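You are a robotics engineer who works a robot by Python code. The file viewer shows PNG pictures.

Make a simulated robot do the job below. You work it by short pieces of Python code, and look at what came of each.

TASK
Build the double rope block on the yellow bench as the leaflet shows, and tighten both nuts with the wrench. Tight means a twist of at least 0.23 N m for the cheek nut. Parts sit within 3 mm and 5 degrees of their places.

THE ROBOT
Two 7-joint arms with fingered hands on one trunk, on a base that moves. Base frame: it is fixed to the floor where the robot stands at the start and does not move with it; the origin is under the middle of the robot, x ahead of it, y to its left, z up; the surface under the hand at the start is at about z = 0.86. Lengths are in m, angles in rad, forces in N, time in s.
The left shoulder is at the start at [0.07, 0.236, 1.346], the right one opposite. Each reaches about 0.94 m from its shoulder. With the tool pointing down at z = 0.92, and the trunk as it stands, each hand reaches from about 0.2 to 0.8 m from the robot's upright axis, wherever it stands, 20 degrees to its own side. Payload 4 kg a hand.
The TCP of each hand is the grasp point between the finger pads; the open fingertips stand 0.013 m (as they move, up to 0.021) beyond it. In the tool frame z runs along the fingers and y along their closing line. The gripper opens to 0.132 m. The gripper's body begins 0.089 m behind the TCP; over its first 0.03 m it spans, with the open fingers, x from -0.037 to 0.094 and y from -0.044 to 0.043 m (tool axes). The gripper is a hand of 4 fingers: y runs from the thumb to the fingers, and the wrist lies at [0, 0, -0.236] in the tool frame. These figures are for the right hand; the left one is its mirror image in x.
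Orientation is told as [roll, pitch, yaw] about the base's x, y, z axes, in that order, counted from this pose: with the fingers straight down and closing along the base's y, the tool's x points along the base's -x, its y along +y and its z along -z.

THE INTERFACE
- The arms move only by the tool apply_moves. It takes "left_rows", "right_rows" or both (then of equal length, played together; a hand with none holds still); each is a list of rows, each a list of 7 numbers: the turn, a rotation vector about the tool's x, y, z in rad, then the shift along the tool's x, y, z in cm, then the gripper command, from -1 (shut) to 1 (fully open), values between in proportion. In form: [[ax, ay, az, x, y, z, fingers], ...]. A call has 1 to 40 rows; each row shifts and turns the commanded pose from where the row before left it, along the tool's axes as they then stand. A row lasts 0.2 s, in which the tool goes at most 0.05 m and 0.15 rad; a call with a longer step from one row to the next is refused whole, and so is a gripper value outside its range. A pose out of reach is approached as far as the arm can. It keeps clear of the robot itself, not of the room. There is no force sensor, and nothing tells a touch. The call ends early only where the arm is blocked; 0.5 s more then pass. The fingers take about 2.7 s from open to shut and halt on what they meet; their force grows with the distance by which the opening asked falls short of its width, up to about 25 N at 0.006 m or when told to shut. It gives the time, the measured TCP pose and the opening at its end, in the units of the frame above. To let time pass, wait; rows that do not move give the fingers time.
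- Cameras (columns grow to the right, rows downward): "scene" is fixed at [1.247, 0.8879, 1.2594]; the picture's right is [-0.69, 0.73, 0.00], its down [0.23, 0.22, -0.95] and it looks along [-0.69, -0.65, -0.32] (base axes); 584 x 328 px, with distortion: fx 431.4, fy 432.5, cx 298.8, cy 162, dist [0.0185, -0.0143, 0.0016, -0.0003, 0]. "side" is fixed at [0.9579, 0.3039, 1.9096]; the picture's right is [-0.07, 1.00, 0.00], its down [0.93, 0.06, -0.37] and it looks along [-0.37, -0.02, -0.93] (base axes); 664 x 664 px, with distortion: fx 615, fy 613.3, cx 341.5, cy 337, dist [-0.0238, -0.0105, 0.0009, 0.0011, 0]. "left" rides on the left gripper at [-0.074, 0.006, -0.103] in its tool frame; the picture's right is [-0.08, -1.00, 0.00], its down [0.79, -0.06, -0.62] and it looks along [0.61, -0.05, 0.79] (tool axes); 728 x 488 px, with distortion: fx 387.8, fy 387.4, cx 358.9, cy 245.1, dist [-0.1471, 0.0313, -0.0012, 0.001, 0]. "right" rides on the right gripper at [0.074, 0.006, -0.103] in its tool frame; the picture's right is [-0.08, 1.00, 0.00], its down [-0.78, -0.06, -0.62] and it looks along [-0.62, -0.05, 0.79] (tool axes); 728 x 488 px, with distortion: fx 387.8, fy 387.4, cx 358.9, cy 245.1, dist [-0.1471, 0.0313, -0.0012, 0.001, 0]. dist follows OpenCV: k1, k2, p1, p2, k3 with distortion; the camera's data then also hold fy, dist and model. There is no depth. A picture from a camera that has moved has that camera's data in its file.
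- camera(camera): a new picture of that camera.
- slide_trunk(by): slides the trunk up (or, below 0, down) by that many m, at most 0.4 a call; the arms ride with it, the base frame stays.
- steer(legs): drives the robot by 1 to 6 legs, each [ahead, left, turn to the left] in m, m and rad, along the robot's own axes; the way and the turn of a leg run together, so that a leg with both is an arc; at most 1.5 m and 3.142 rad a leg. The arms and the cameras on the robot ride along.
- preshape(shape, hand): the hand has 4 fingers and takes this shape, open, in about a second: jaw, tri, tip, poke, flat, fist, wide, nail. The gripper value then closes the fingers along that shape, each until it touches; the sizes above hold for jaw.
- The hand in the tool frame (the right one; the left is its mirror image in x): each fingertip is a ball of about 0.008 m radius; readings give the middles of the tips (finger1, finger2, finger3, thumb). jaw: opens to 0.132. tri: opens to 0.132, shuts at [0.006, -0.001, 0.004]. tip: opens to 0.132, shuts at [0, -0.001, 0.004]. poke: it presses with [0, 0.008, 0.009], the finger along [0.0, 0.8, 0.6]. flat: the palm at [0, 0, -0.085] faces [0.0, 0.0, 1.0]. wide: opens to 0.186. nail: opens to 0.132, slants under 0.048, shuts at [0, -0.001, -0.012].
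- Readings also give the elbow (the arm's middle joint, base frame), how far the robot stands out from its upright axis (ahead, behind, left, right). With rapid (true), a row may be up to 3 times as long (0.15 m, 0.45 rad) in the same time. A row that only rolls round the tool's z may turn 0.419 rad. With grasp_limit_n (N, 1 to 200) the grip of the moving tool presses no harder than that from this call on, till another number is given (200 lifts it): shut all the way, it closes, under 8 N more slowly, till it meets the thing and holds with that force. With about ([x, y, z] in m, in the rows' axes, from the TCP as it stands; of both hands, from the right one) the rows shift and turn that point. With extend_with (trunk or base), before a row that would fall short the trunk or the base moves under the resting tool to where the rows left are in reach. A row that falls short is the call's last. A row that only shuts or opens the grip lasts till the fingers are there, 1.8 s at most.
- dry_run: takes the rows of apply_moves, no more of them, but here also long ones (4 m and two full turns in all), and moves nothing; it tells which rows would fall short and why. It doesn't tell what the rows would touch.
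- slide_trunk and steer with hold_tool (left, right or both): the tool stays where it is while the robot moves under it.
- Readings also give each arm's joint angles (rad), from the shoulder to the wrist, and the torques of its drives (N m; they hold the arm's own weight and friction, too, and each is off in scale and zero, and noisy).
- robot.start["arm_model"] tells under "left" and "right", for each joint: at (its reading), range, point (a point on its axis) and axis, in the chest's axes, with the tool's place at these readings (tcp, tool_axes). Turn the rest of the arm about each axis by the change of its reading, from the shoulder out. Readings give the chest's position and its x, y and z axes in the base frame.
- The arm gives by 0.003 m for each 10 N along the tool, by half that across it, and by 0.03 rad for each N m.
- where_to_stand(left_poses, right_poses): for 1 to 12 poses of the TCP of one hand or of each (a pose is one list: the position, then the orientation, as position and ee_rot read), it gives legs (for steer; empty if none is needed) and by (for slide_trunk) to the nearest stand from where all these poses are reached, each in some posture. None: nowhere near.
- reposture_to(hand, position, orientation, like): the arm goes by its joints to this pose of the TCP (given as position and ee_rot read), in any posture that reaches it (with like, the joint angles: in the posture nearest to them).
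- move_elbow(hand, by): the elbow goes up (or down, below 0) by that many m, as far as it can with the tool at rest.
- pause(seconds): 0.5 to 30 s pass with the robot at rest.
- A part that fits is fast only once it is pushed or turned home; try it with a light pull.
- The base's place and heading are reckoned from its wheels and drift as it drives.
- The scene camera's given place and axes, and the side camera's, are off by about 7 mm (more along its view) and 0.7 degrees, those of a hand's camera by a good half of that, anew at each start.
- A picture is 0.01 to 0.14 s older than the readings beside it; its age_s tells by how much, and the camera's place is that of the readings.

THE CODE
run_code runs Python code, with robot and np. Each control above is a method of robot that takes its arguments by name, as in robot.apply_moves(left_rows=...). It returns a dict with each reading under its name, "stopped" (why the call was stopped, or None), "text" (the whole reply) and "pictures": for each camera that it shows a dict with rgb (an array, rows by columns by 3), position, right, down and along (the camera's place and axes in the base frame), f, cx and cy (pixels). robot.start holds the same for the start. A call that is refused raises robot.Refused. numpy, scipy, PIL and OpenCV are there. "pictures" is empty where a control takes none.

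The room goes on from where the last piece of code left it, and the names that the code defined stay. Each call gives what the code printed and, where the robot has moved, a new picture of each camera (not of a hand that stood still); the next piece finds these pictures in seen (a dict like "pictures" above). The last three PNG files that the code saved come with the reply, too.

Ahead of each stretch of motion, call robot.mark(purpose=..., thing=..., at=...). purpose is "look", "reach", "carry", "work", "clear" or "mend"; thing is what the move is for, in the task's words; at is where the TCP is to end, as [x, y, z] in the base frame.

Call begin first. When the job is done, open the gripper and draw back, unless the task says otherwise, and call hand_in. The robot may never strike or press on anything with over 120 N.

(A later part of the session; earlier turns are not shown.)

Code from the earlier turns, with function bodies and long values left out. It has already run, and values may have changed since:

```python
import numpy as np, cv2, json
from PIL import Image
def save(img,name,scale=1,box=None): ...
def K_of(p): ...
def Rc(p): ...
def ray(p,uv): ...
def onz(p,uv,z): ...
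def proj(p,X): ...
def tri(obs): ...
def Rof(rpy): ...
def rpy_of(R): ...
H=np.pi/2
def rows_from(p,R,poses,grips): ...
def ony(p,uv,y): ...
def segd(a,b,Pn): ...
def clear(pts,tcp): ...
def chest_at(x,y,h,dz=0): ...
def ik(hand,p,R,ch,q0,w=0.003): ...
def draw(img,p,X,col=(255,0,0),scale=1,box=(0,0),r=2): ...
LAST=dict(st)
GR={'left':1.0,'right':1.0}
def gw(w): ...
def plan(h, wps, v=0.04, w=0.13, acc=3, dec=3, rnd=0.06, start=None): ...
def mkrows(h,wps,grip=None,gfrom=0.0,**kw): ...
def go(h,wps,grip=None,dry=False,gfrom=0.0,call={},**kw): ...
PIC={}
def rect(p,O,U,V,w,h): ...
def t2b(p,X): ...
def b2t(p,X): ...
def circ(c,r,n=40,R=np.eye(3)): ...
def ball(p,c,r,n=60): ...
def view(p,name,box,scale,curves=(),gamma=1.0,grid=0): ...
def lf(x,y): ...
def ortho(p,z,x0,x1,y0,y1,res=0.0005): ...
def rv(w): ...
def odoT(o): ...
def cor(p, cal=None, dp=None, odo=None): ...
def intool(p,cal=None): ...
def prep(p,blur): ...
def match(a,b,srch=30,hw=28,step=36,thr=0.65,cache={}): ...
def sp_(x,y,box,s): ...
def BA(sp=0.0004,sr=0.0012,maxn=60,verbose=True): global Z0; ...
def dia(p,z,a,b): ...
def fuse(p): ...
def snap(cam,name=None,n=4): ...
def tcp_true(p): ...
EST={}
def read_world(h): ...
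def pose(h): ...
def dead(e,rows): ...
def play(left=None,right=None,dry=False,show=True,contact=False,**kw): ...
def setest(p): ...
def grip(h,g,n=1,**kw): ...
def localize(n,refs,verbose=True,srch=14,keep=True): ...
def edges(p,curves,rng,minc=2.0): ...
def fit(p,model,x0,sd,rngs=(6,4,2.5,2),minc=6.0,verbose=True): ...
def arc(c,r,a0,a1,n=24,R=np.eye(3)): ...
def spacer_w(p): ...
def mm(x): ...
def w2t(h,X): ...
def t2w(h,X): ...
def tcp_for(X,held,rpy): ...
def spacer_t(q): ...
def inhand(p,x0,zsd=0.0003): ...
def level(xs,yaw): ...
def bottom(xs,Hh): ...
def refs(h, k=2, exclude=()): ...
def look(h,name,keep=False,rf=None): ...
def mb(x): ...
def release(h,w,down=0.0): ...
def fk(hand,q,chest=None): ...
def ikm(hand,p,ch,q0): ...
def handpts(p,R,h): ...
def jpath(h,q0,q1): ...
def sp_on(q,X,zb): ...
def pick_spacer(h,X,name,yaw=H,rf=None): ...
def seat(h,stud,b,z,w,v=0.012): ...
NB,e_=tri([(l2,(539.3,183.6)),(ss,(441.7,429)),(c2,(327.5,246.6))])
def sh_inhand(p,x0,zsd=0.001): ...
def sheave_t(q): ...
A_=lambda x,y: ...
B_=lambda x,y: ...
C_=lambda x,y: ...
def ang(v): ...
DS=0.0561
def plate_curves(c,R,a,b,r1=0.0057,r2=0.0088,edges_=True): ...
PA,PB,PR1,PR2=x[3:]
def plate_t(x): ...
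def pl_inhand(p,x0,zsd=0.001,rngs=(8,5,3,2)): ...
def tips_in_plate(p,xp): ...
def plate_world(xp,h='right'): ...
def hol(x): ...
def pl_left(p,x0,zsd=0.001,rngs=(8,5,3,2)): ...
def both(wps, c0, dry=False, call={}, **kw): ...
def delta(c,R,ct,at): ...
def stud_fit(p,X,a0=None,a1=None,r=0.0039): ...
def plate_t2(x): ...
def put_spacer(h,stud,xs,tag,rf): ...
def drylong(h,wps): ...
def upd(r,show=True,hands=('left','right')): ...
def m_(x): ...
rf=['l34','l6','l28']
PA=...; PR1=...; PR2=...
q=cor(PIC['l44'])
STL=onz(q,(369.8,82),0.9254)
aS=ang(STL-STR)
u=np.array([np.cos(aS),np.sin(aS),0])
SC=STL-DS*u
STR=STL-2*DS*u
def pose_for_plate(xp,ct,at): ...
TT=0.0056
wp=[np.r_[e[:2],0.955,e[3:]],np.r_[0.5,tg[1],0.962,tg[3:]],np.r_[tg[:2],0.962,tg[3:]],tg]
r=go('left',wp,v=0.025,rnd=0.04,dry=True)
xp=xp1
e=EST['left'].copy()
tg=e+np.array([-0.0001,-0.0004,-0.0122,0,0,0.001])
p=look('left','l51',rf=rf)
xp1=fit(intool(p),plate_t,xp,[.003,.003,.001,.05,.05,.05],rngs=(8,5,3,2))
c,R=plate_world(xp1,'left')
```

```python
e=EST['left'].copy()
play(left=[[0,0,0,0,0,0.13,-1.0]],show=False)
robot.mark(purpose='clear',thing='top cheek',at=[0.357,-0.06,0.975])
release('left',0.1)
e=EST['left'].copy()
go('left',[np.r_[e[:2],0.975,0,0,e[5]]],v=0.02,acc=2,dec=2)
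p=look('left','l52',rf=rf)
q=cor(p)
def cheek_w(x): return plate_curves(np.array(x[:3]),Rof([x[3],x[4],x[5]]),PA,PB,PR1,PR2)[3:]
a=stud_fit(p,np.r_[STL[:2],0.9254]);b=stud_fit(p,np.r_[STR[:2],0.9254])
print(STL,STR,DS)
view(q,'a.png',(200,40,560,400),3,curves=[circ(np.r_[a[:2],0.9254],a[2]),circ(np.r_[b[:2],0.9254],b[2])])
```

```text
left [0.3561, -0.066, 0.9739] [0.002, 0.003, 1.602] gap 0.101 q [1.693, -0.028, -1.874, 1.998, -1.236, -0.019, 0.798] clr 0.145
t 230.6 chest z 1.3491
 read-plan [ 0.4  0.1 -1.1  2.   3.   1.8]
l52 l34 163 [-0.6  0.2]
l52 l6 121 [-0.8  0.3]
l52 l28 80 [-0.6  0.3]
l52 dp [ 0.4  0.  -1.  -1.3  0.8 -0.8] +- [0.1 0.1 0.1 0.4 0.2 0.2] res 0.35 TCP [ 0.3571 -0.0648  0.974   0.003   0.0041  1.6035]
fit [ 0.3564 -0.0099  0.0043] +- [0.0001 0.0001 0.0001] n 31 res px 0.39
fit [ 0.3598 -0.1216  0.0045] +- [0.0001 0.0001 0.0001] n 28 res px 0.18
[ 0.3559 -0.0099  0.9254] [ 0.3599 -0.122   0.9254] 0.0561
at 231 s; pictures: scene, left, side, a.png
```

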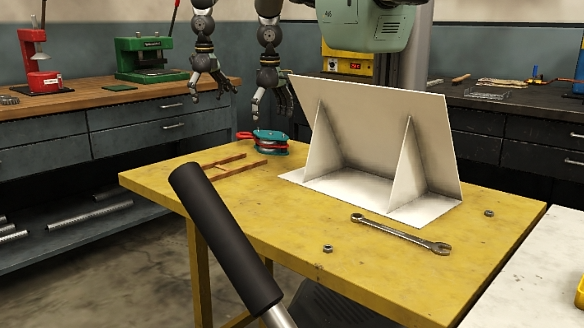

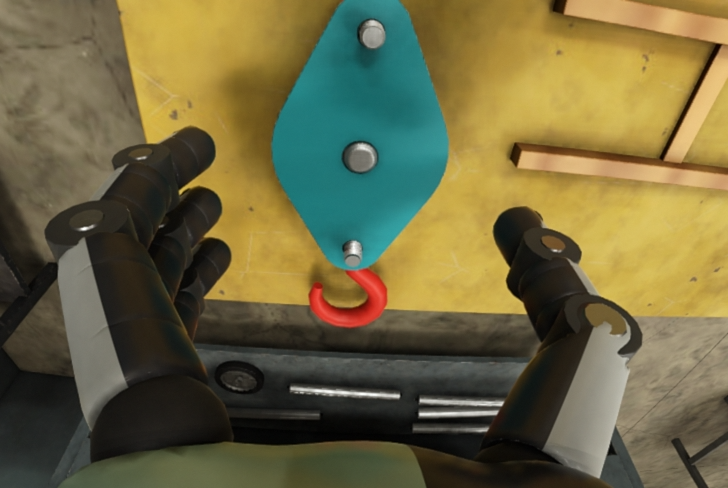

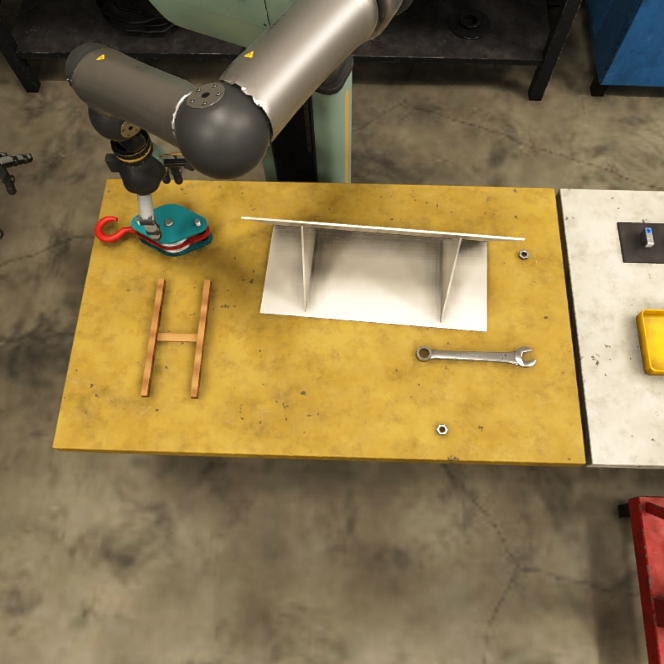

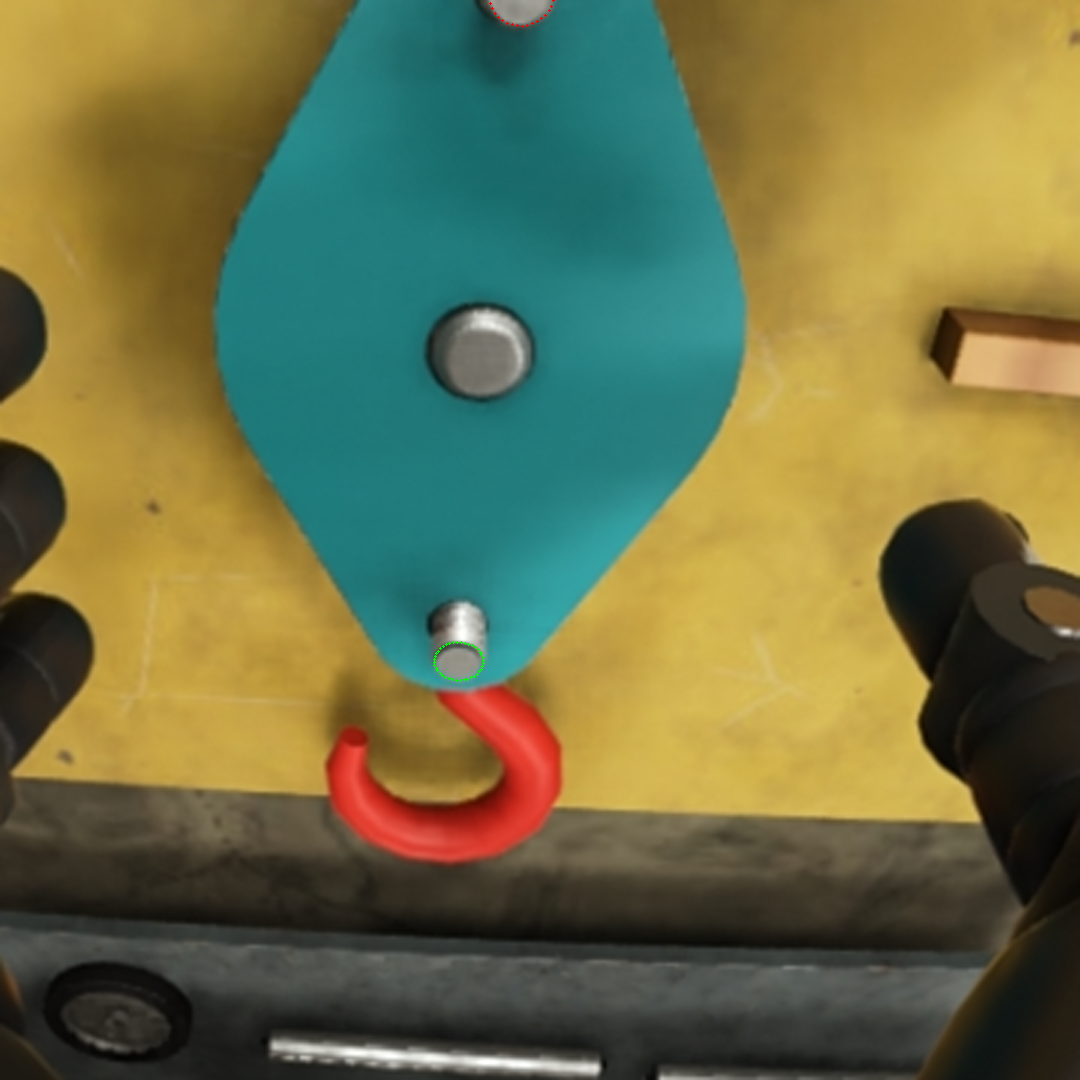

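```python
STL=np.array([0.3562,-0.0098,0.9254]);STR=np.array([0.3599,-0.1218,0.9254]);SC=(STL+STR)/2
def cheek_w(x): return plate_curves(np.array(x[:3]),Rof([x[3],x[4],x[5]]),PA,PB,PR1,PR2)[3:]
xc=fit(q,cheek_w,[SC[0],SC[1],0.9135,0,0,aS],[.0005,.0005,.003,.001,.001,.01]);print(xc)
def hexa(c,af,a,R=np.eye(3),n=6,frac=0.7):
    # six straight edges; a = direction of a flat's normal
    out=[];s=af/np.sqrt(3)
    for k in range(6):
        t=a+k*np.pi/3;nrm=np.array([np.cos(t),np.sin(t),0]);tg=np.array([-np.sin(t),np.cos(t),0])
        out.append(np.array(c)+(nrm*af/2+np.linspace(-frac/2,frac/2,n)[:,None]*s*tg)@R.T)
    return out
ims=[]
for n in ['l16','l26','l38','l9','l2']:
    qq=cor(PIC[n]);u=proj(qq,NB[None])[0];print(n,u,qq['position'].round(3),np.linalg.norm(qq['position']-NB))
    if 30<u[0]<700 and 30<u[1]<458:
        im=ortho(qq,0.868,NB[0]-0.02,NB[0]+0.02,NB[1]-0.02,NB[1]+0.02,0.0001);ims.append(im[:400,:400])
NA=np.array([0.353,0.615,0.868])
ims2=[]
for n in ['l0','l1','l31','l32','s3','s4']:
    qq=cor(PIC[n]);u=proj(qq,NA[None])[0];print(n,u,qq['position'].round(3),np.linalg.norm(qq['position']-NA))
    if 10<u[0]<718 and 10<u[1]<478:
        im=ortho(qq,0.868,NA[0]-0.02,NA[0]+0.02,NA[1]-0.02,NA[1]+0.02,0.0001);ims2.append(im[:400,:400])
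Image.fromarray(np.hstack(ims)).save('a.png');Image.fromarray(np.hstack(ims2)).save('b.png')
```

```text
fit [ 0.3575 -0.0661  0.9136  0.     -0.      1.6019] +- [0.     0.0001 0.0002 0.001  0.001  0.0013] n 62 res px 0.06
[ 0.3575 -0.0661  0.9136  0.     -0.      1.6019]
l16 411.3828030278618 [0.68  0.481 1.083] 0.2179549442074165
Traceback (most recent call last):
  File "code84", line 14, in <module>
    if 30<u[0]<700 and 30<u[1]<458:
          ~^^^
IndexError: invalid index to scalar variable.
at 231 s; pictures: none, as the robot has not moved
```

```python
ZC=0.9136
ims=[]
for n in ['l16','l26','l38','l9','l2']:
    qq=cor(PIC[n]);u=proj(qq,NB);print(n,u,qq['position'].round(3),np.linalg.norm(qq['position']-NB))
    if 30<u[0]<700 and 30<u[1]<458:
        im=ortho(qq,0.868,NB[0]-0.02,NB[0]+0.02,NB[1]-0.02,NB[1]+0.02,0.0001);ims.append(im[:400,:400])
NA=np.array([0.353,0.615,0.868])
ims2=[]
for n in ['l0','l1','l31','l32','s3','s4']:
    qq=cor(PIC[n]);u=proj(qq,NA);print(n,u,qq['position'].round(3),np.linalg.norm(qq['position']-NA))
    if 10<u[0]<718 and 10<u[1]<478:
        im=ortho(qq,0.868,NA[0]-0.02,NA[0]+0.02,NA[1]-0.02,NA[1]+0.02,0.0001);ims2.append(im[:400,:400])
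Image.fromarray(np.hstack(ims)).save('a.png');Image.fromarray(np.hstack(ims2)).save('b.png')
```

```text
l16 [411.3828  19.6264] [0.68  0.481 1.083] 0.2179549442074165
l26 [426.6887  46.7586] [0.681 0.482 1.021] 0.15726990113925546
l38 [386.1891 377.7106] [0.67  0.697 1.024] 0.28632548382248885
l9 [  619.8364 -1002.1084] [0.68  0.366 1.025] 0.18527736469184009
l2 [539.3546 183.7568] [0.385 0.304 1.335] 0.5885164354859052
l0 [130.8856  79.1681] [0.437 0.436 1.181] 0.37043317853743096
l1 [614.4881  84.2331] [0.24  0.299 1.335] 0.5748710586898583
l31 [-46.4177  71.1922] [0.625 0.676 1.114] 0.371919124205324
l32 [105.1914 192.7509] [0.464 0.707 1.016] 0.2066676532106821
s3 [524.1526 253.61  ] [0.957 0.309 1.914] 1.2456726695079459
s4 [524.1526 253.61  ] [0.957 0.309 1.914] 1.2456726695079459
at 231 s; pictures: a.png, b.png
```

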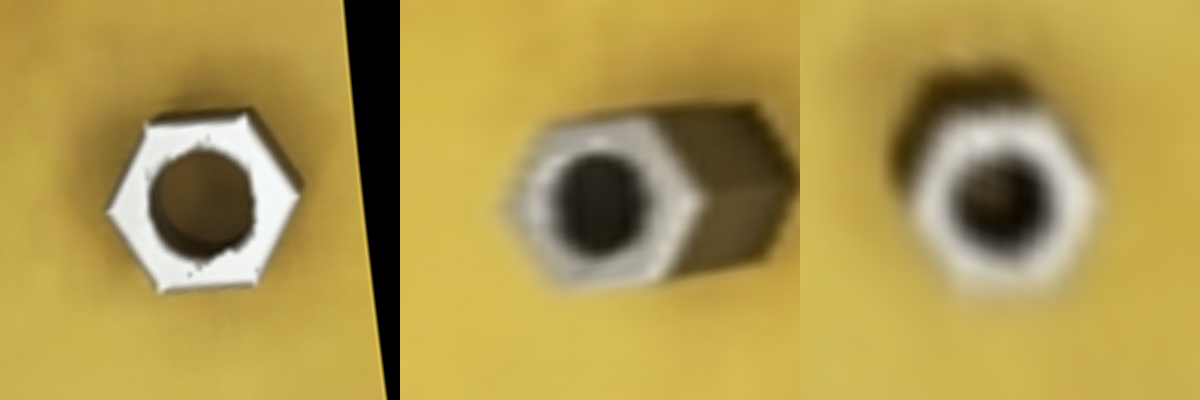

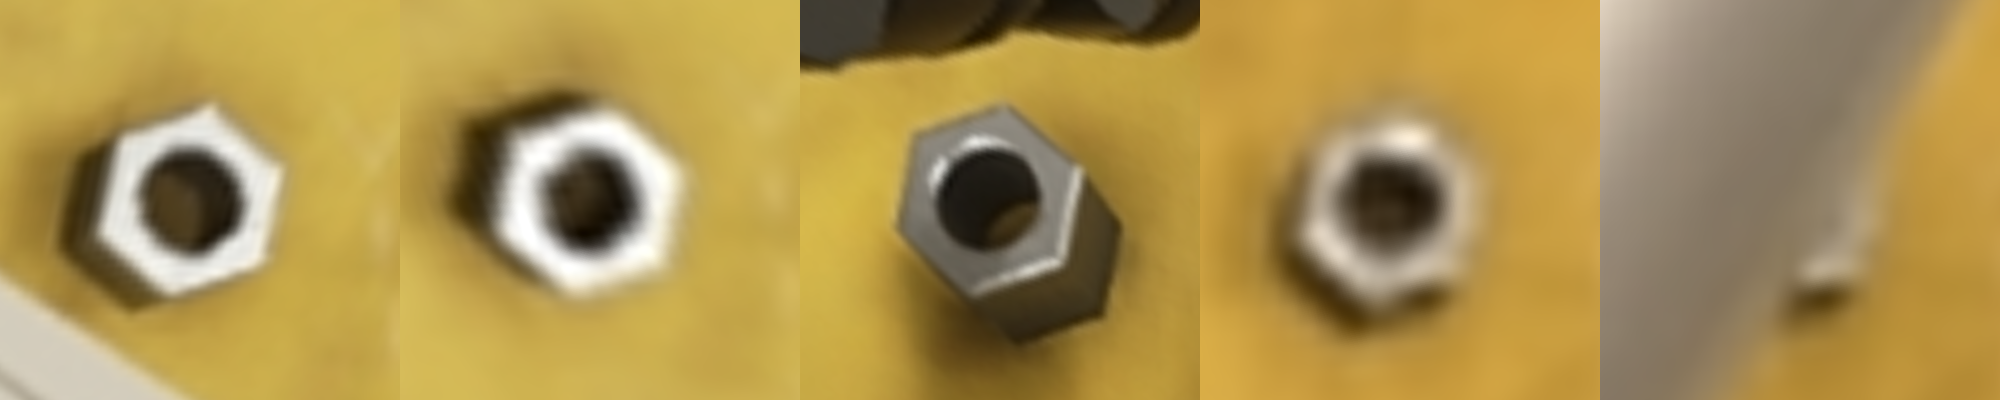

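```python
def nut_w(z): return lambda x: hexa(np.r_[x[:2],z],x[3],x[2])
for n in ['l26','l38']:
    print(fit(cor(PIC[n]),nut_w(0.868),[NB[0],NB[1],0.1,0.017],[.002,.002,.2,.001],rngs=(3,2,1.5)))
for n in ['l0','l32']:
    print(fit(cor(PIC[n]),nut_w(0.868),[0.353,0.614,0.28,0.017],[.002,.002,.2,.001],rngs=(3,2,1.5)))
yB=H+0.10
wps=[np.r_[0.40,-0.06,0.985,0,0,H],np.r_[0.63,-0.02,0.985,0,0,H],np.r_[0.70,0.40,0.95,0,0,yB],np.r_[NB[0],NB[1],0.905,0,0,yB]]
drylong('left',wps+[np.r_[NB[0],NB[1],0.865,0,0,yB]])
print(LAST['left_fingertips'],LAST['left_position'],LAST['right_fingertips'],LAST['right_position'])
print(robot.start['text'][:3000])
```

```text
fit [0.7084 0.4602 0.0719 0.0164] +- [0.0001 0.0001 0.0187 0.0001] n 40 res px 0.33
[0.7084 0.4602 0.0719 0.0164]
fit [0.7087 0.4607 0.0991 0.0167] +- [0.0001 0.0002 0.0429 0.0002] n 30 res px 0.19
[0.7087 0.4607 0.0991 0.0167]
fit [0.3532 0.6139 0.3146 0.0168] +- [0.0001 0.0001 0.035  0.0002] n 40 res px 0.14
[0.3532 0.6139 0.3146 0.0168]
fit [0.3529 0.6139 0.3506 0.0174] +- [0.0001 0.0001 0.0248 0.0001] n 37 res px 0.26
[0.3529 0.6139 0.3506 0.0174]
every row is in reach
left fingertips at the last pose, as now bent (base frame): [[0.647, 0.477, 0.864], [0.649, 0.454, 0.863], [0.652, 0.431, 0.863], [0.767, 0.466, 0.866]]
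[[-0.0228, 0.058, 0.0045], [0.0007, 0.0594, 0.0065], [0.0235, 0.058, 0.0067], [-0.0001, -0.0598, 0.0038]] [0.3561, -0.066, 0.9739] [[0.0233, 0.1033, -0.0118], [0.0001, 0.0443, 0.005], [-0.0236, 0.1024, -0.0117], [0.0005, -0.0464, 0.0034]] [0.3976, -0.3329, 0.9991]
t: 0.0
left_position: [0.3593, 0.4303, 1.0677]
left_ee_rot: [-0.001, 0.001, -0.001]
left_finger_gap: 0.1316
left_shape: jaw
left_fingertips: [[-0.0232, 0.0737, 0.005], [0.0001, 0.0743, 0.0056], [0.0237, 0.0744, 0.0041], [-0.0002, -0.0761, 0.0043]]
left_joint angles: [-0.124, 2.004, -0.044, 2.262, -1.157, 0.216, -2.386]
left_joint torques: [8.25, 13.57, 7.69, -1.44, 0.05, -0.05, -0.08]
left_elbow: [0.1193, 0.551, 1.4864]
right_position: [0.559, -0.03, 1.0929]
right_ee_rot: [-0.001, 0.003, 0.0]
right_finger_gap: 0.1319
right_shape: jaw
right_fingertips: [[0.0227, 0.0744, 0.0046], [-0.0003, 0.0743, 0.0052], [-0.0233, 0.0737, 0.0055], [0.0, -0.0749, 0.0044]]
right_joint angles: [1.831, 0.197, -1.77, 1.442, -1.457, 0.269, 1.236]
right_joint torques: [29.2, 2.36, 5.8, -3.72, 0.06, 0.24, -0.3]
right_elbow: [0.4067, -0.2712, 1.4302]
trunk travel left (down, up): [-0.825, 0.115]
robot x, y, heading: [-0.001, -0.0014, -0.0]
stands out: [0.609, 0.288, 0.638, 0.343]
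chest position: [0.0037, 0.0028, 1.3467]
chest axes: [[1.0, 0.0, -0.0032], [0.0, 1.0, -0.0016], [0.0032, 0.0016, 1.0]]
at 231 s; pictures: scene, side
```

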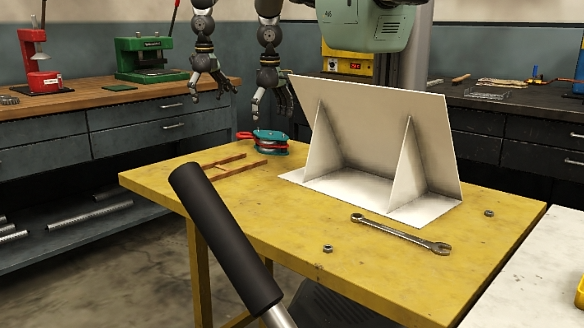

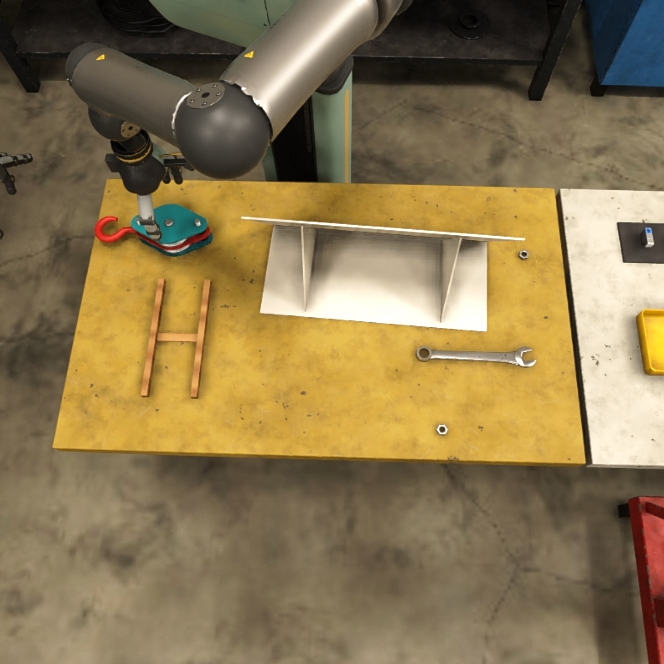

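```python
NB=np.array([0.7084,0.4603,0.868]);aB=0.085;NA=np.array([0.3531,0.6139,0.868]);aA=0.33
yB=H+aB
robot.mark(purpose='reach',thing='cheek nut',at=[0.708,0.460,0.866])
upd(robot.preshape(shape='nail',hand='left'),hands=('left',));GR['left']=1.0
print(LAST['left_fingertips'])
wps=[np.r_[0.42,-0.06,0.985,0,0,H+0.03],np.r_[0.665,-0.03,0.985,0,0,H+0.03],np.r_[0.705,0.38,0.95,0,0,yB],np.r_[NB[0],NB[1],0.905,0,0,yB]]
go('left',wps,grip=gw(0.028),v=0.045,rnd=0.09,dry=True)
```

```text
left [0.3561, -0.0663, 0.9738] [0.002, 0.003, 1.6] gap 0.1297 q [1.693, -0.028, -1.874, 1.997, -1.237, -0.019, 0.798] clr 0.146
t 231.5 chest z 1.3491
[[-0.0228, 0.1021, -0.0115], [-0.0004, 0.0745, 0.0053], [0.0219, 0.1015, -0.0105], [-0.0011, -0.074, 0.0037]]
21 every row is in reach
left fingertips at the last pose, as now bent (base frame): [[0.604, 0.474, 0.92], [0.634, 0.454, 0.904], [0.609, 0.428, 0.92], [0.781, 0.466, 0.906]]
at 231 s; pictures: scene, left, side
```

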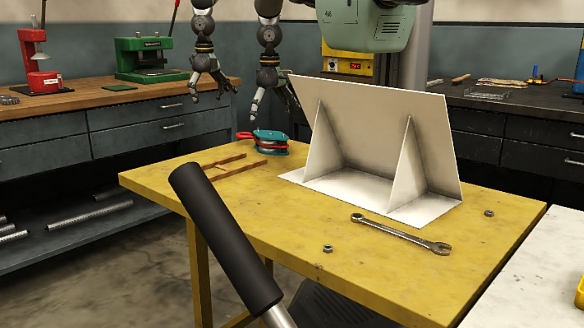

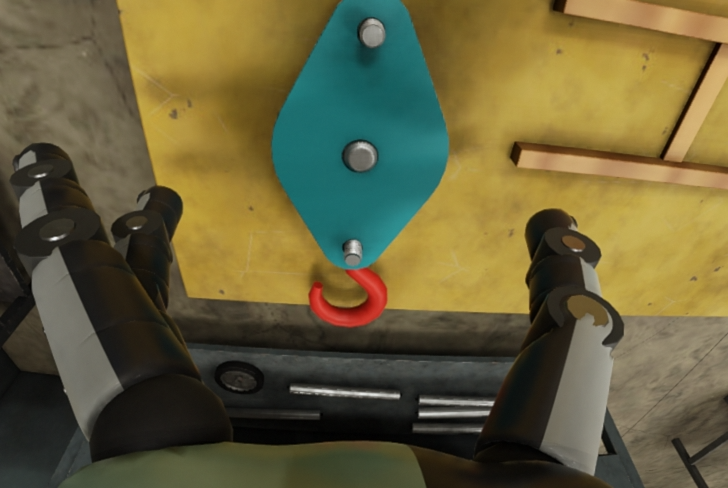

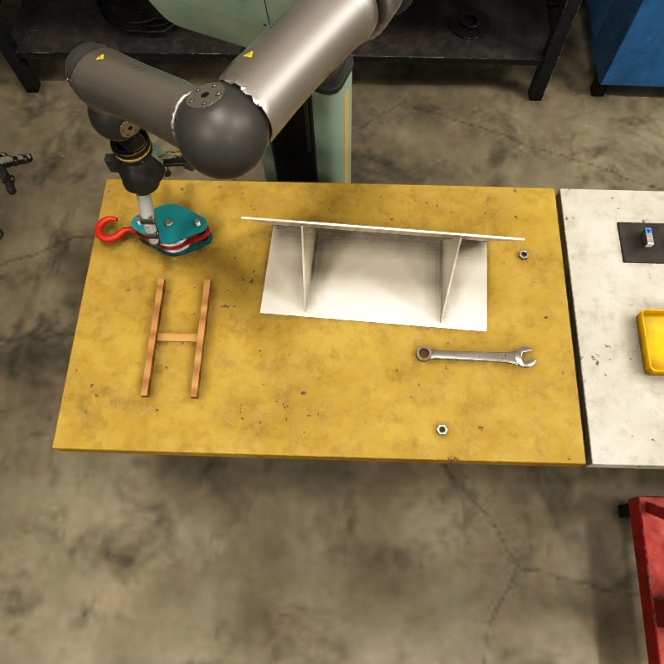

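```python
go('left',wps,grip=gw(0.028),v=0.045,rnd=0.09)
print(LAST['left_fingertips'])
rfB=['l16','l26','l9','l2']
p=look('left','l53',rf=rfB);q=cor(p)
x=fit(q,nut_w(0.868),[NB[0],NB[1],aB,0.017],[.002,.002,.2,.001],rngs=(4,3,2))
ft=np.array(LAST['left_fingertips'])
view(intool(p),'a.png',(180,60,540,400),3,curves=[ball(intool(p),ft[1],0.008),ball(intool(p),ft[3],0.009)])
```

```text
left [0.7086, 0.4601, 0.9105] [-0.005, -0.001, 1.653] gap 0.028 q [1.672, 1.169, -2.142, 1.36, -1.103, 0.131, -0.942] clr 0.132
t 236.8 chest z 1.3458
 read-plan [-0.2  1.5  5.5 -5.  -1.  -0.2]
[[-0.0232, 0.0993, -0.0085], [0.0, 0.0216, -0.0118], [0.0219, 0.1015, -0.0105], [-0.0006, -0.0234, -0.0129]]
l53 l16 143 [-0.4  0.9]
l53 l26 124 [-0.4  0.9]
l53 l9 48 [-0.4  0.8]
l53 l2 116 [-0.4  0.7]
l53 dp [-0.4  0.4 -0.9 -1.6  0.7  0.4] +- [0.1 0.  0.1 0.2 0.2 0.2] res 0.49 TCP [ 0.7074  0.4615  0.9096 -0.0045 -0.0002  1.6559]
fit [0.7085 0.4602 0.0748 0.0166] +- [0.0001 0.0001 0.0231 0.0001] n 40 res px 0.35
at 237 s; pictures: scene, left, side, a.png
```

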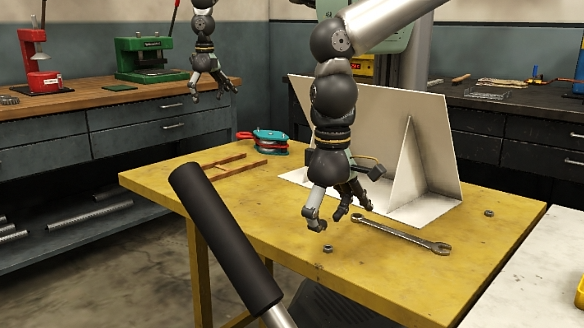

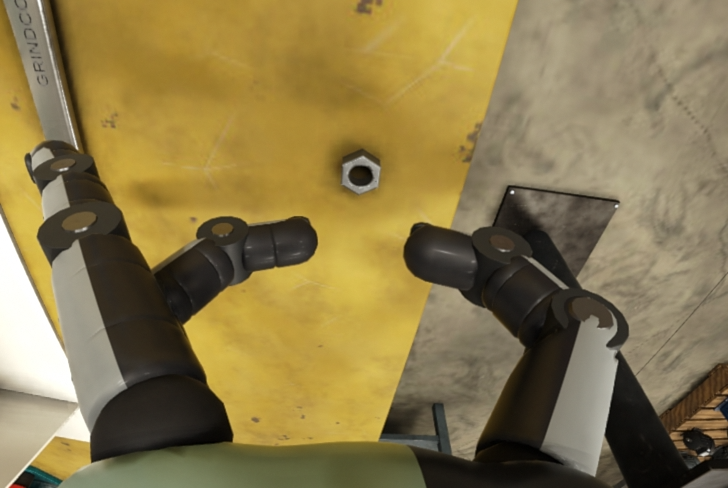

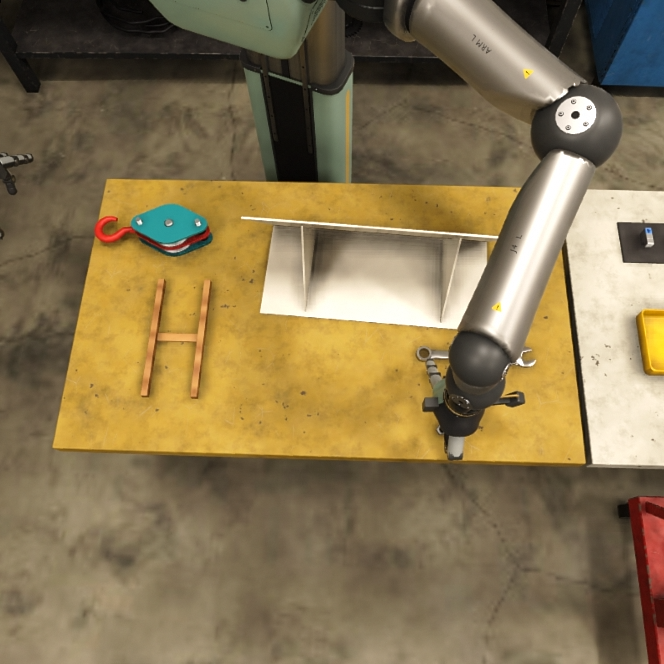

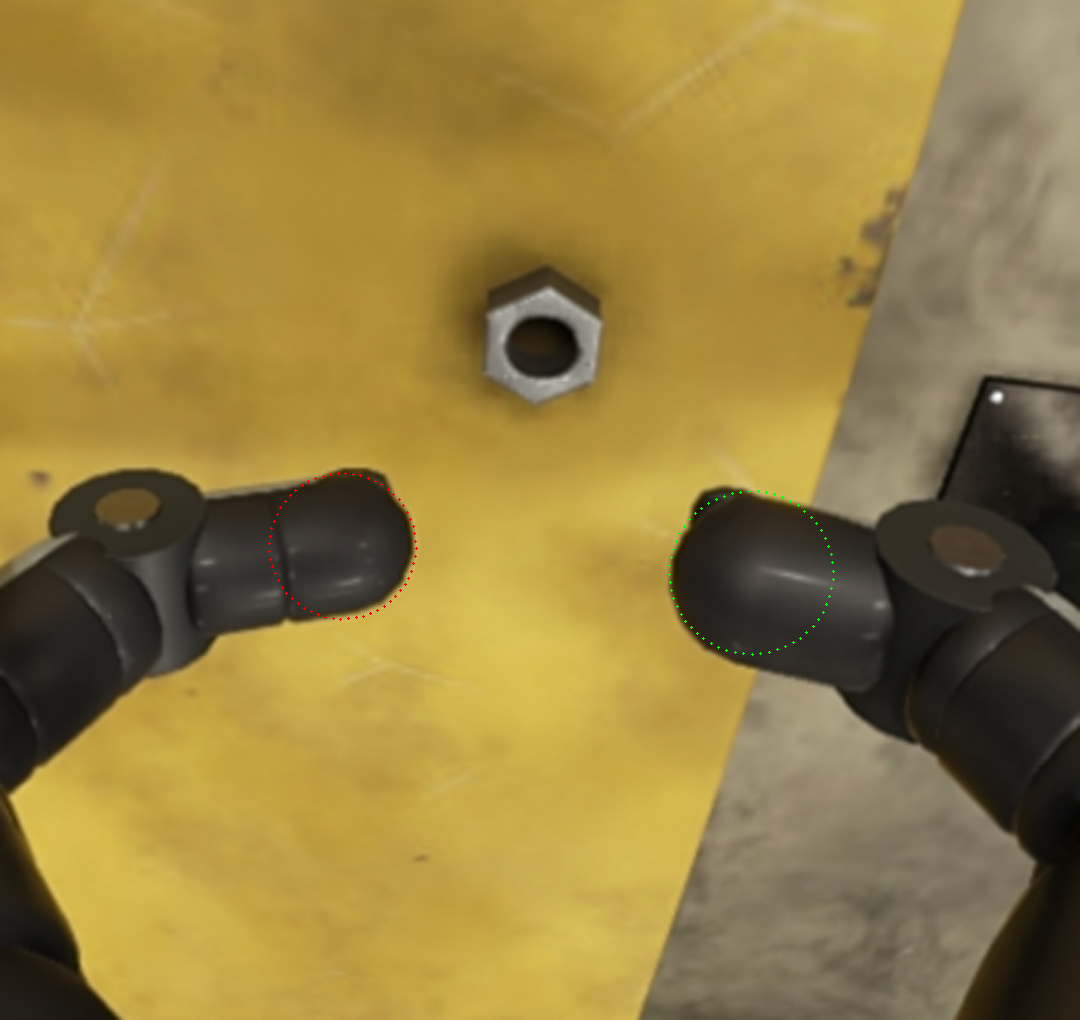

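```python
pi_=intool(p)
im1=view(pi_,None,(200,195,330,290),7,gamma=0.45,grid=10)
im2=view(pi_,None,(395,205,525,300),7,gamma=0.45,grid=10)
Image.fromarray(np.hstack([im1,im2])).save('a.png')
ps=snap('scene','c6');view(ps,'b.png',(280,170,400,270),9,gamma=0.6,grid=10)
print(pi_['position'])
```

```text
[-0.0779  0.0065 -0.1133]
at 237 s; pictures: a.png, b.png
```

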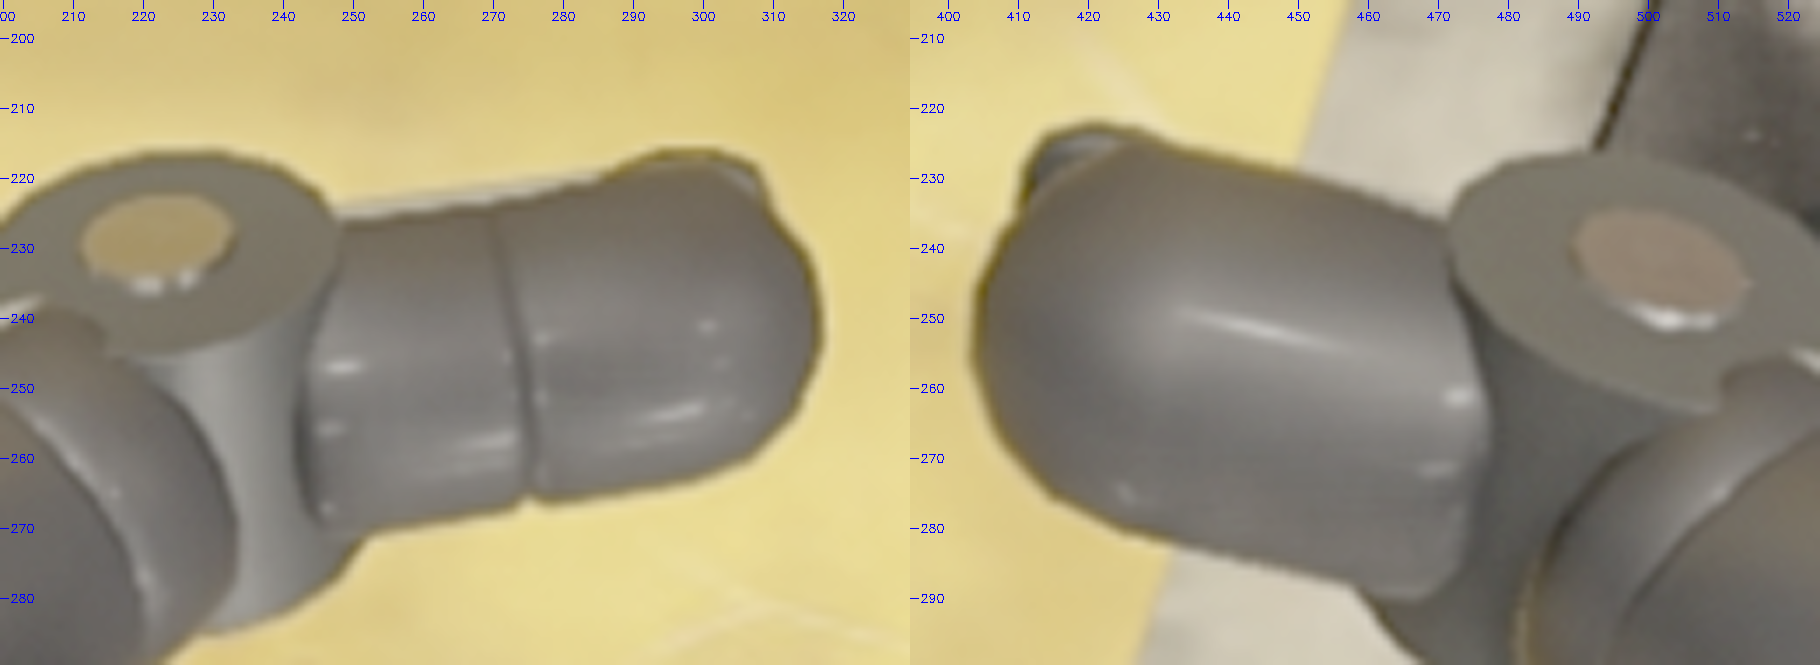

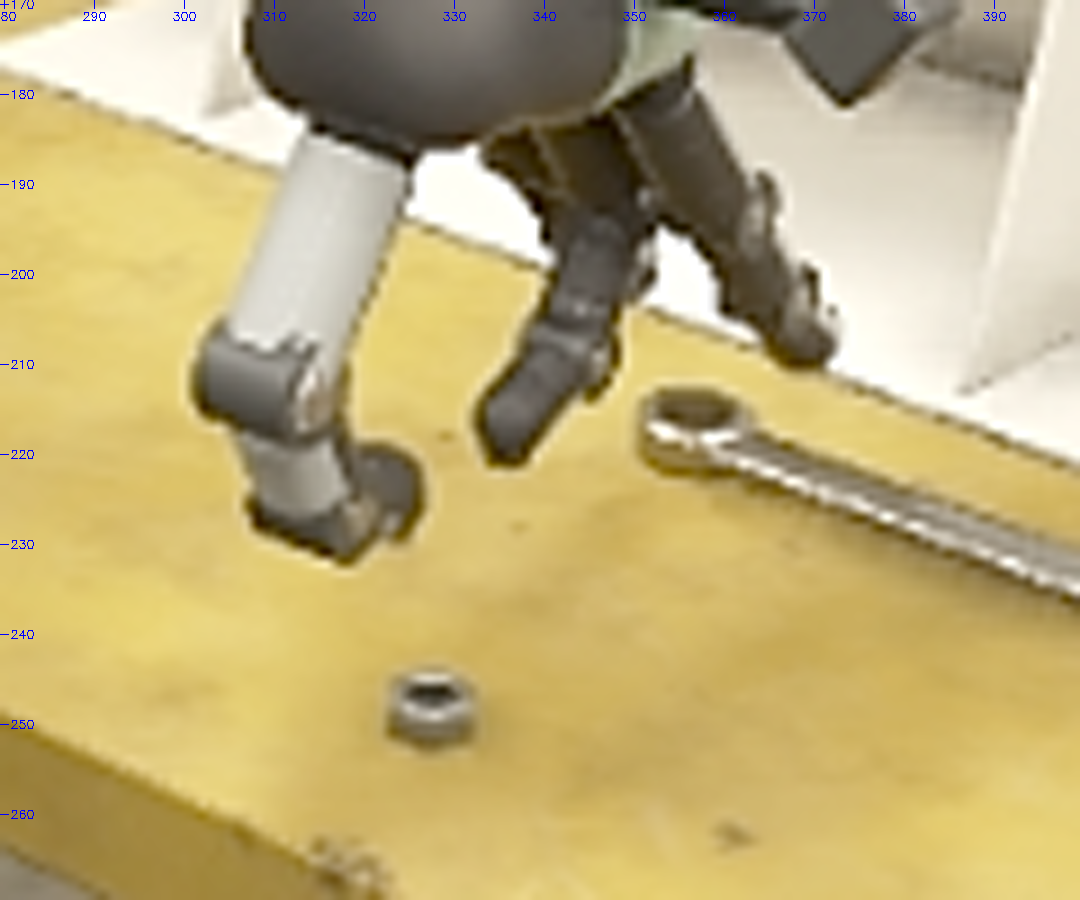

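```python
for uv,xx in(((307,218),-0.004),((307,218),-0.002),((413,224),-0.004),((413,224),-0.002)):
    d=ray(pi_,np.array([uv],float))[0] if np.ndim(ray(pi_,np.array([uv],float)))==2 else ray(pi_,np.array([uv],float))
    o=pi_['position'];print(uv,(o+d*(xx-o[0])/d[0]).round(4))
NB=np.array([0.7085,0.4602,0.868]);aB=0.078;yB=H+aB
PN=np.array([-0.0003,-0.0003,0])
tg=tcp_for(np.r_[NB[:2],0.8580],PN,np.array([0,0,yB]));print(tg)
go('left',[tg+[0,0,0.02,0,0,0],tg],v=0.012,acc=1,dec=4)
print(LAST['left_fingertips'])
p=look('left','l54',rf=rfB);q=cor(p)
x=fit(q,nut_w(0.868),[NB[0],NB[1],aB,0.017],[.002,.002,.2,.001],rngs=(4,3,2));print(w2t('left',np.r_[x[:2],0.868]))
ft=np.array(LAST['left_fingertips'])
view(intool(p),'a.png',(220,160,500,330),4,curves=[ball(intool(p),ft[1],0.008),ball(intool(p),ft[3],0.009)],gamma=0.7)
```

```text
(307, 218) [-0.004   0.0181 -0.0034]
(307, 218) [-0.002   0.0185 -0.0004]
(413, 224) [-0.004  -0.0183 -0.0029]
(413, 224) [-0.002  -0.019   0.0001]
[0.7082 0.4599 0.858  0.     0.     1.6488]
left [0.7076, 0.4582, 0.8585] [0.004, -0.006, 1.651] gap 0.028 q [1.536, 1.101, -2.143, 1.265, -0.99, 0.152, -0.939] clr 0.107
t 238.7 chest z 1.3459
 read-plan [-1.   0.   0.5  4.  -6.   4.8]
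[[-0.0233, 0.0979, -0.0076], [0.0, 0.0216, -0.0118], [0.0219, 0.1015, -0.0105], [-0.0006, -0.0234, -0.0129]]
l54 l16 40 [0.3 1.1]
l54 l26 20 [0.3 1.1]
l54 l9 15 [0.6 0.9]
l54 l2 45 [0.4 1.2]
l54 dp [ 0.3  0.9 -0.4 -1.1  0.3  0.6] +- [0.1 0.1 0.2 0.7 0.4 0.5] res 0.58 TCP [ 0.7074  0.4606  0.8578  0.005  -0.0057  1.6553]
fit [0.7085 0.4603 0.08   0.0167] +- [0.0001 0.0001 0.0181 0.0001] n 40 res px 0.3
[ 0.0004 -0.0011 -0.0102]
at 239 s; pictures: scene, left, side, a.png
```

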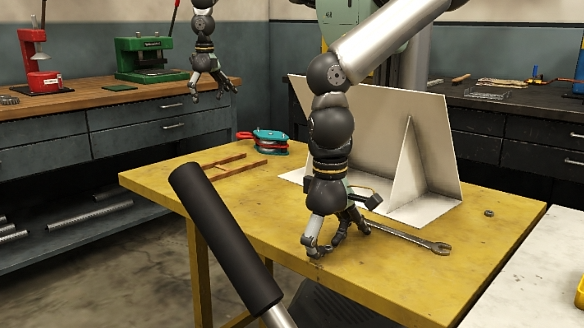

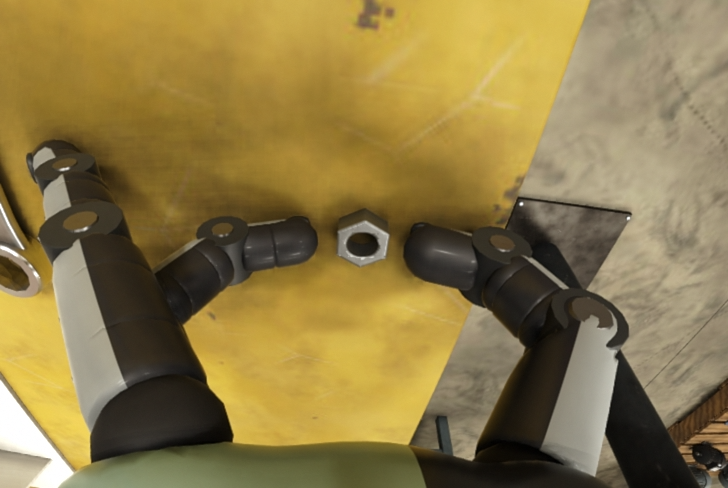

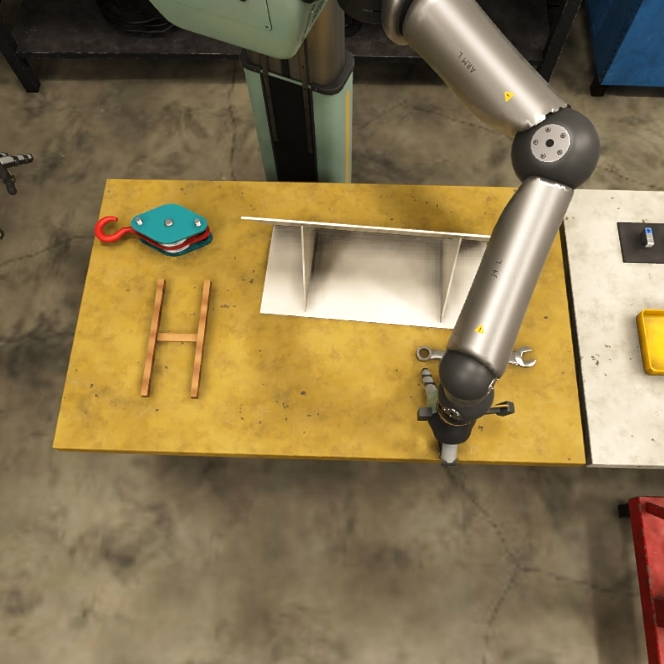

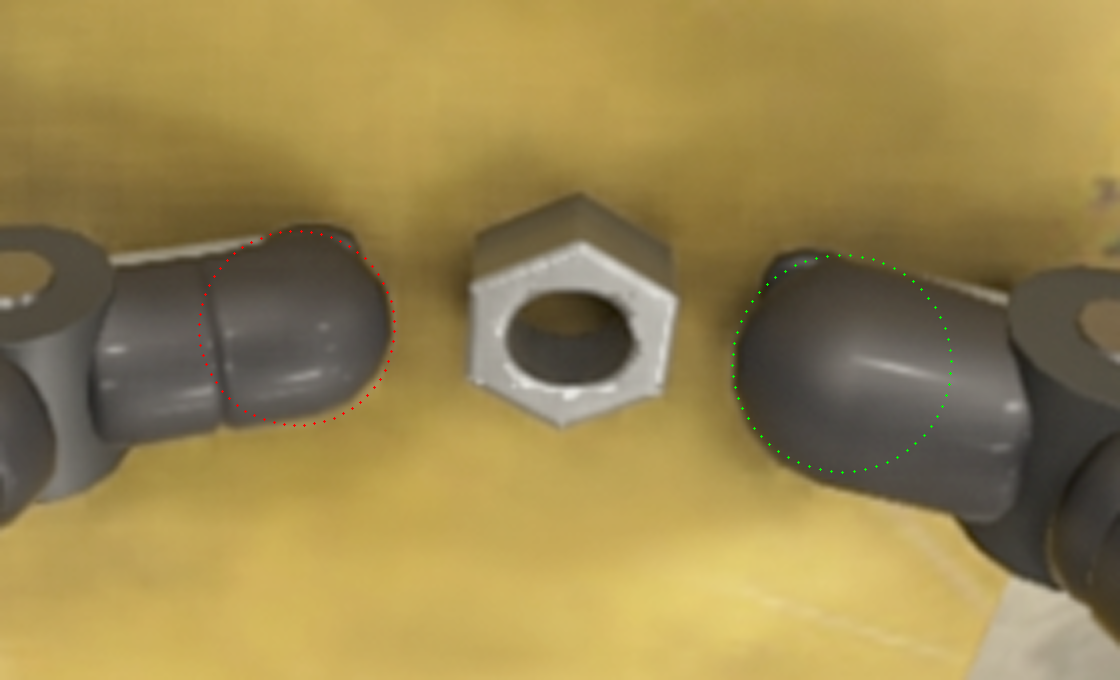

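```python
play(left=[[0,0,0,0.03,-0.04,0.13,GR['left']]],show=False)
grip('left',-1,grasp_limit_n=5)
print(LAST['left_fingertips'])
p=look('left','l55',rf=rfB);q=cor(p)
def nut_t(x): return hexa(x[:3],0.0167,0,rv(np.r_[x[3:5],0])@rv([0,0,x[5]]))+[circ(np.array(x[:3]),0.0052,24,rv(np.r_[x[3:5],0]))]
x=fit(q,nut_w(0.868),[NB[0],NB[1],aB,0.017],[.002,.002,.2,.001],rngs=(4,3,2));b=w2t('left',np.r_[x[:2],0.868]);print(b)
ft=np.array(LAST['left_fingertips'])
view(intool(p),'a.png',(220,160,500,330),4,curves=[ball(intool(p),ft[1],0.008),ball(intool(p),ft[3],0.009)],gamma=0.7)
```

```text
left [0.7067, 0.4571, 0.8582] [0.013, -0.005, 1.651] gap 0.0128 q [1.534, 1.096, -2.143, 1.258, -0.993, 0.161, -0.941] clr 0.106
t 240.8 chest z 1.3455
 read-plan [-1.4 -1.6  1.8  9.2  0.8 -1. ]
[[-0.0223, 0.0976, -0.0066], [-0.0002, 0.0118, -0.0112], [0.0231, 0.0978, -0.007], [0.0002, -0.0183, -0.0134]]
l55 l16 39 [-0.2  0.5]
l55 l26 19 [-0.3  0.5]
l55 l9 9 [-0.   0.4]
l55 l2 46 [-0.2  0.5]
l55 dp [-0.4  0.3 -0.   0.3 -0.7  0.4] +- [0.1 0.1 0.2 0.7 0.5 0.5] res 0.57 TCP [ 0.7064  0.4598  0.8583  0.0112 -0.0054  1.6542]
fit [0.7092 0.4591 0.1199 0.0172] +- [0.0001 0.0001 0.0245 0.0001] n 28 res px 0.24
[ 0.001  -0.0026 -0.0097]
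at 241 s; pictures: scene, left, side, a.png
```

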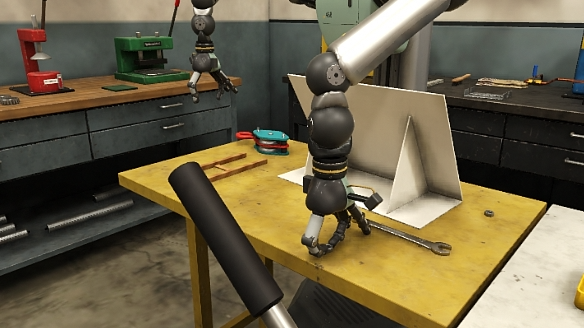

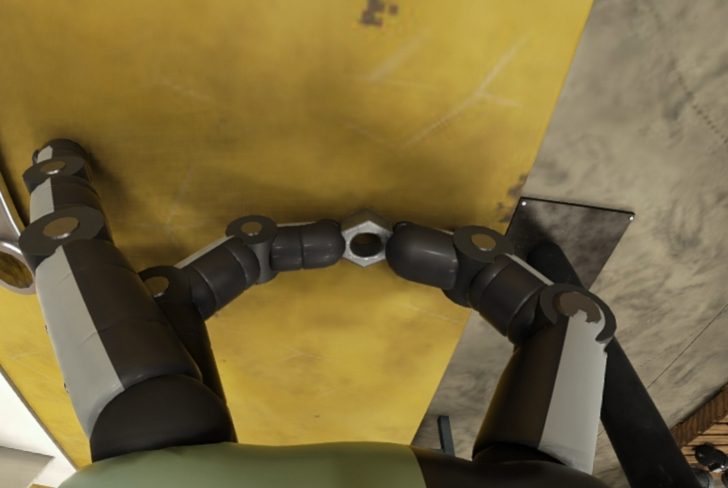

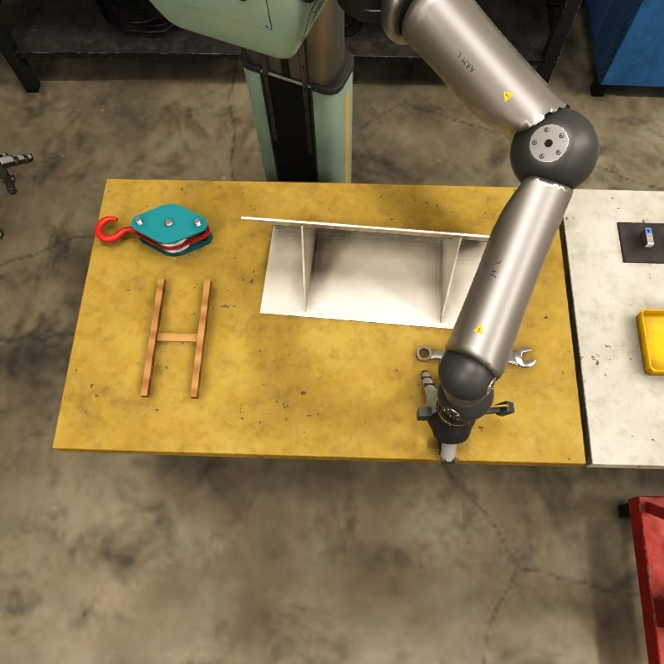

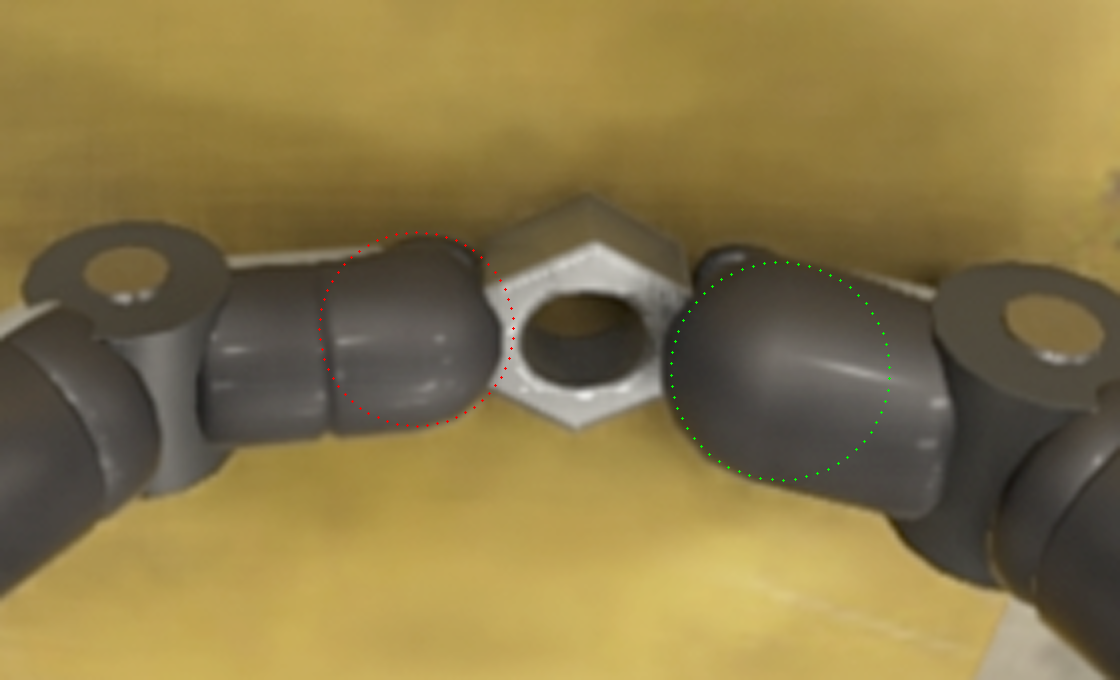

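```python
robot.mark(purpose='carry',thing='cheek nut',at=[0.36,-0.122,0.925])
play(left=[[0,0,0,0,0,-0.2,-1],[0,0,0,0,0,-0.4,-1],[0,0,0,0,0,-0.6,-1]])
print(LAST['left_fingertips'])
p=look('left','l56',rf=rfB);q=cor(p)
ft=np.array(LAST['left_fingertips'])
view(intool(p),'a.png',(290,190,440,290),7,gamma=0.7,grid=10)
```

```text
left [0.7074, 0.4585, 0.8688] [0.003, -0.007, 1.652] gap 0.0127 q [1.56, 1.115, -2.138, 1.286, -1.016, 0.145, -0.941] clr 0.111
t 241.8 chest z 1.3453
 read-plan [ 0.5  0.4 -1.5 -8.2 -1.6  0.5]
[[-0.0232, 0.0838, 0.0009], [-0.0005, 0.0132, -0.0107], [0.0233, 0.0924, -0.0033], [0.0002, -0.0183, -0.0134]]
l56 l16 55 [0.1 1.8]
l56 l26 35 [0.2 2. ]
l56 l9 8 [0.  1.7]
l56 l2 45 [0.2 1.5]
l56 dp [ 0.5  0.6 -0.7  0.5  1.8 -0.4] +- [0.1 0.1 0.2 0.6 0.6 0.5] res 0.53 TCP [ 0.7075  0.4605  0.8688  0.0046 -0.007   1.6538]
at 242 s; pictures: scene, left, side, a.png
```

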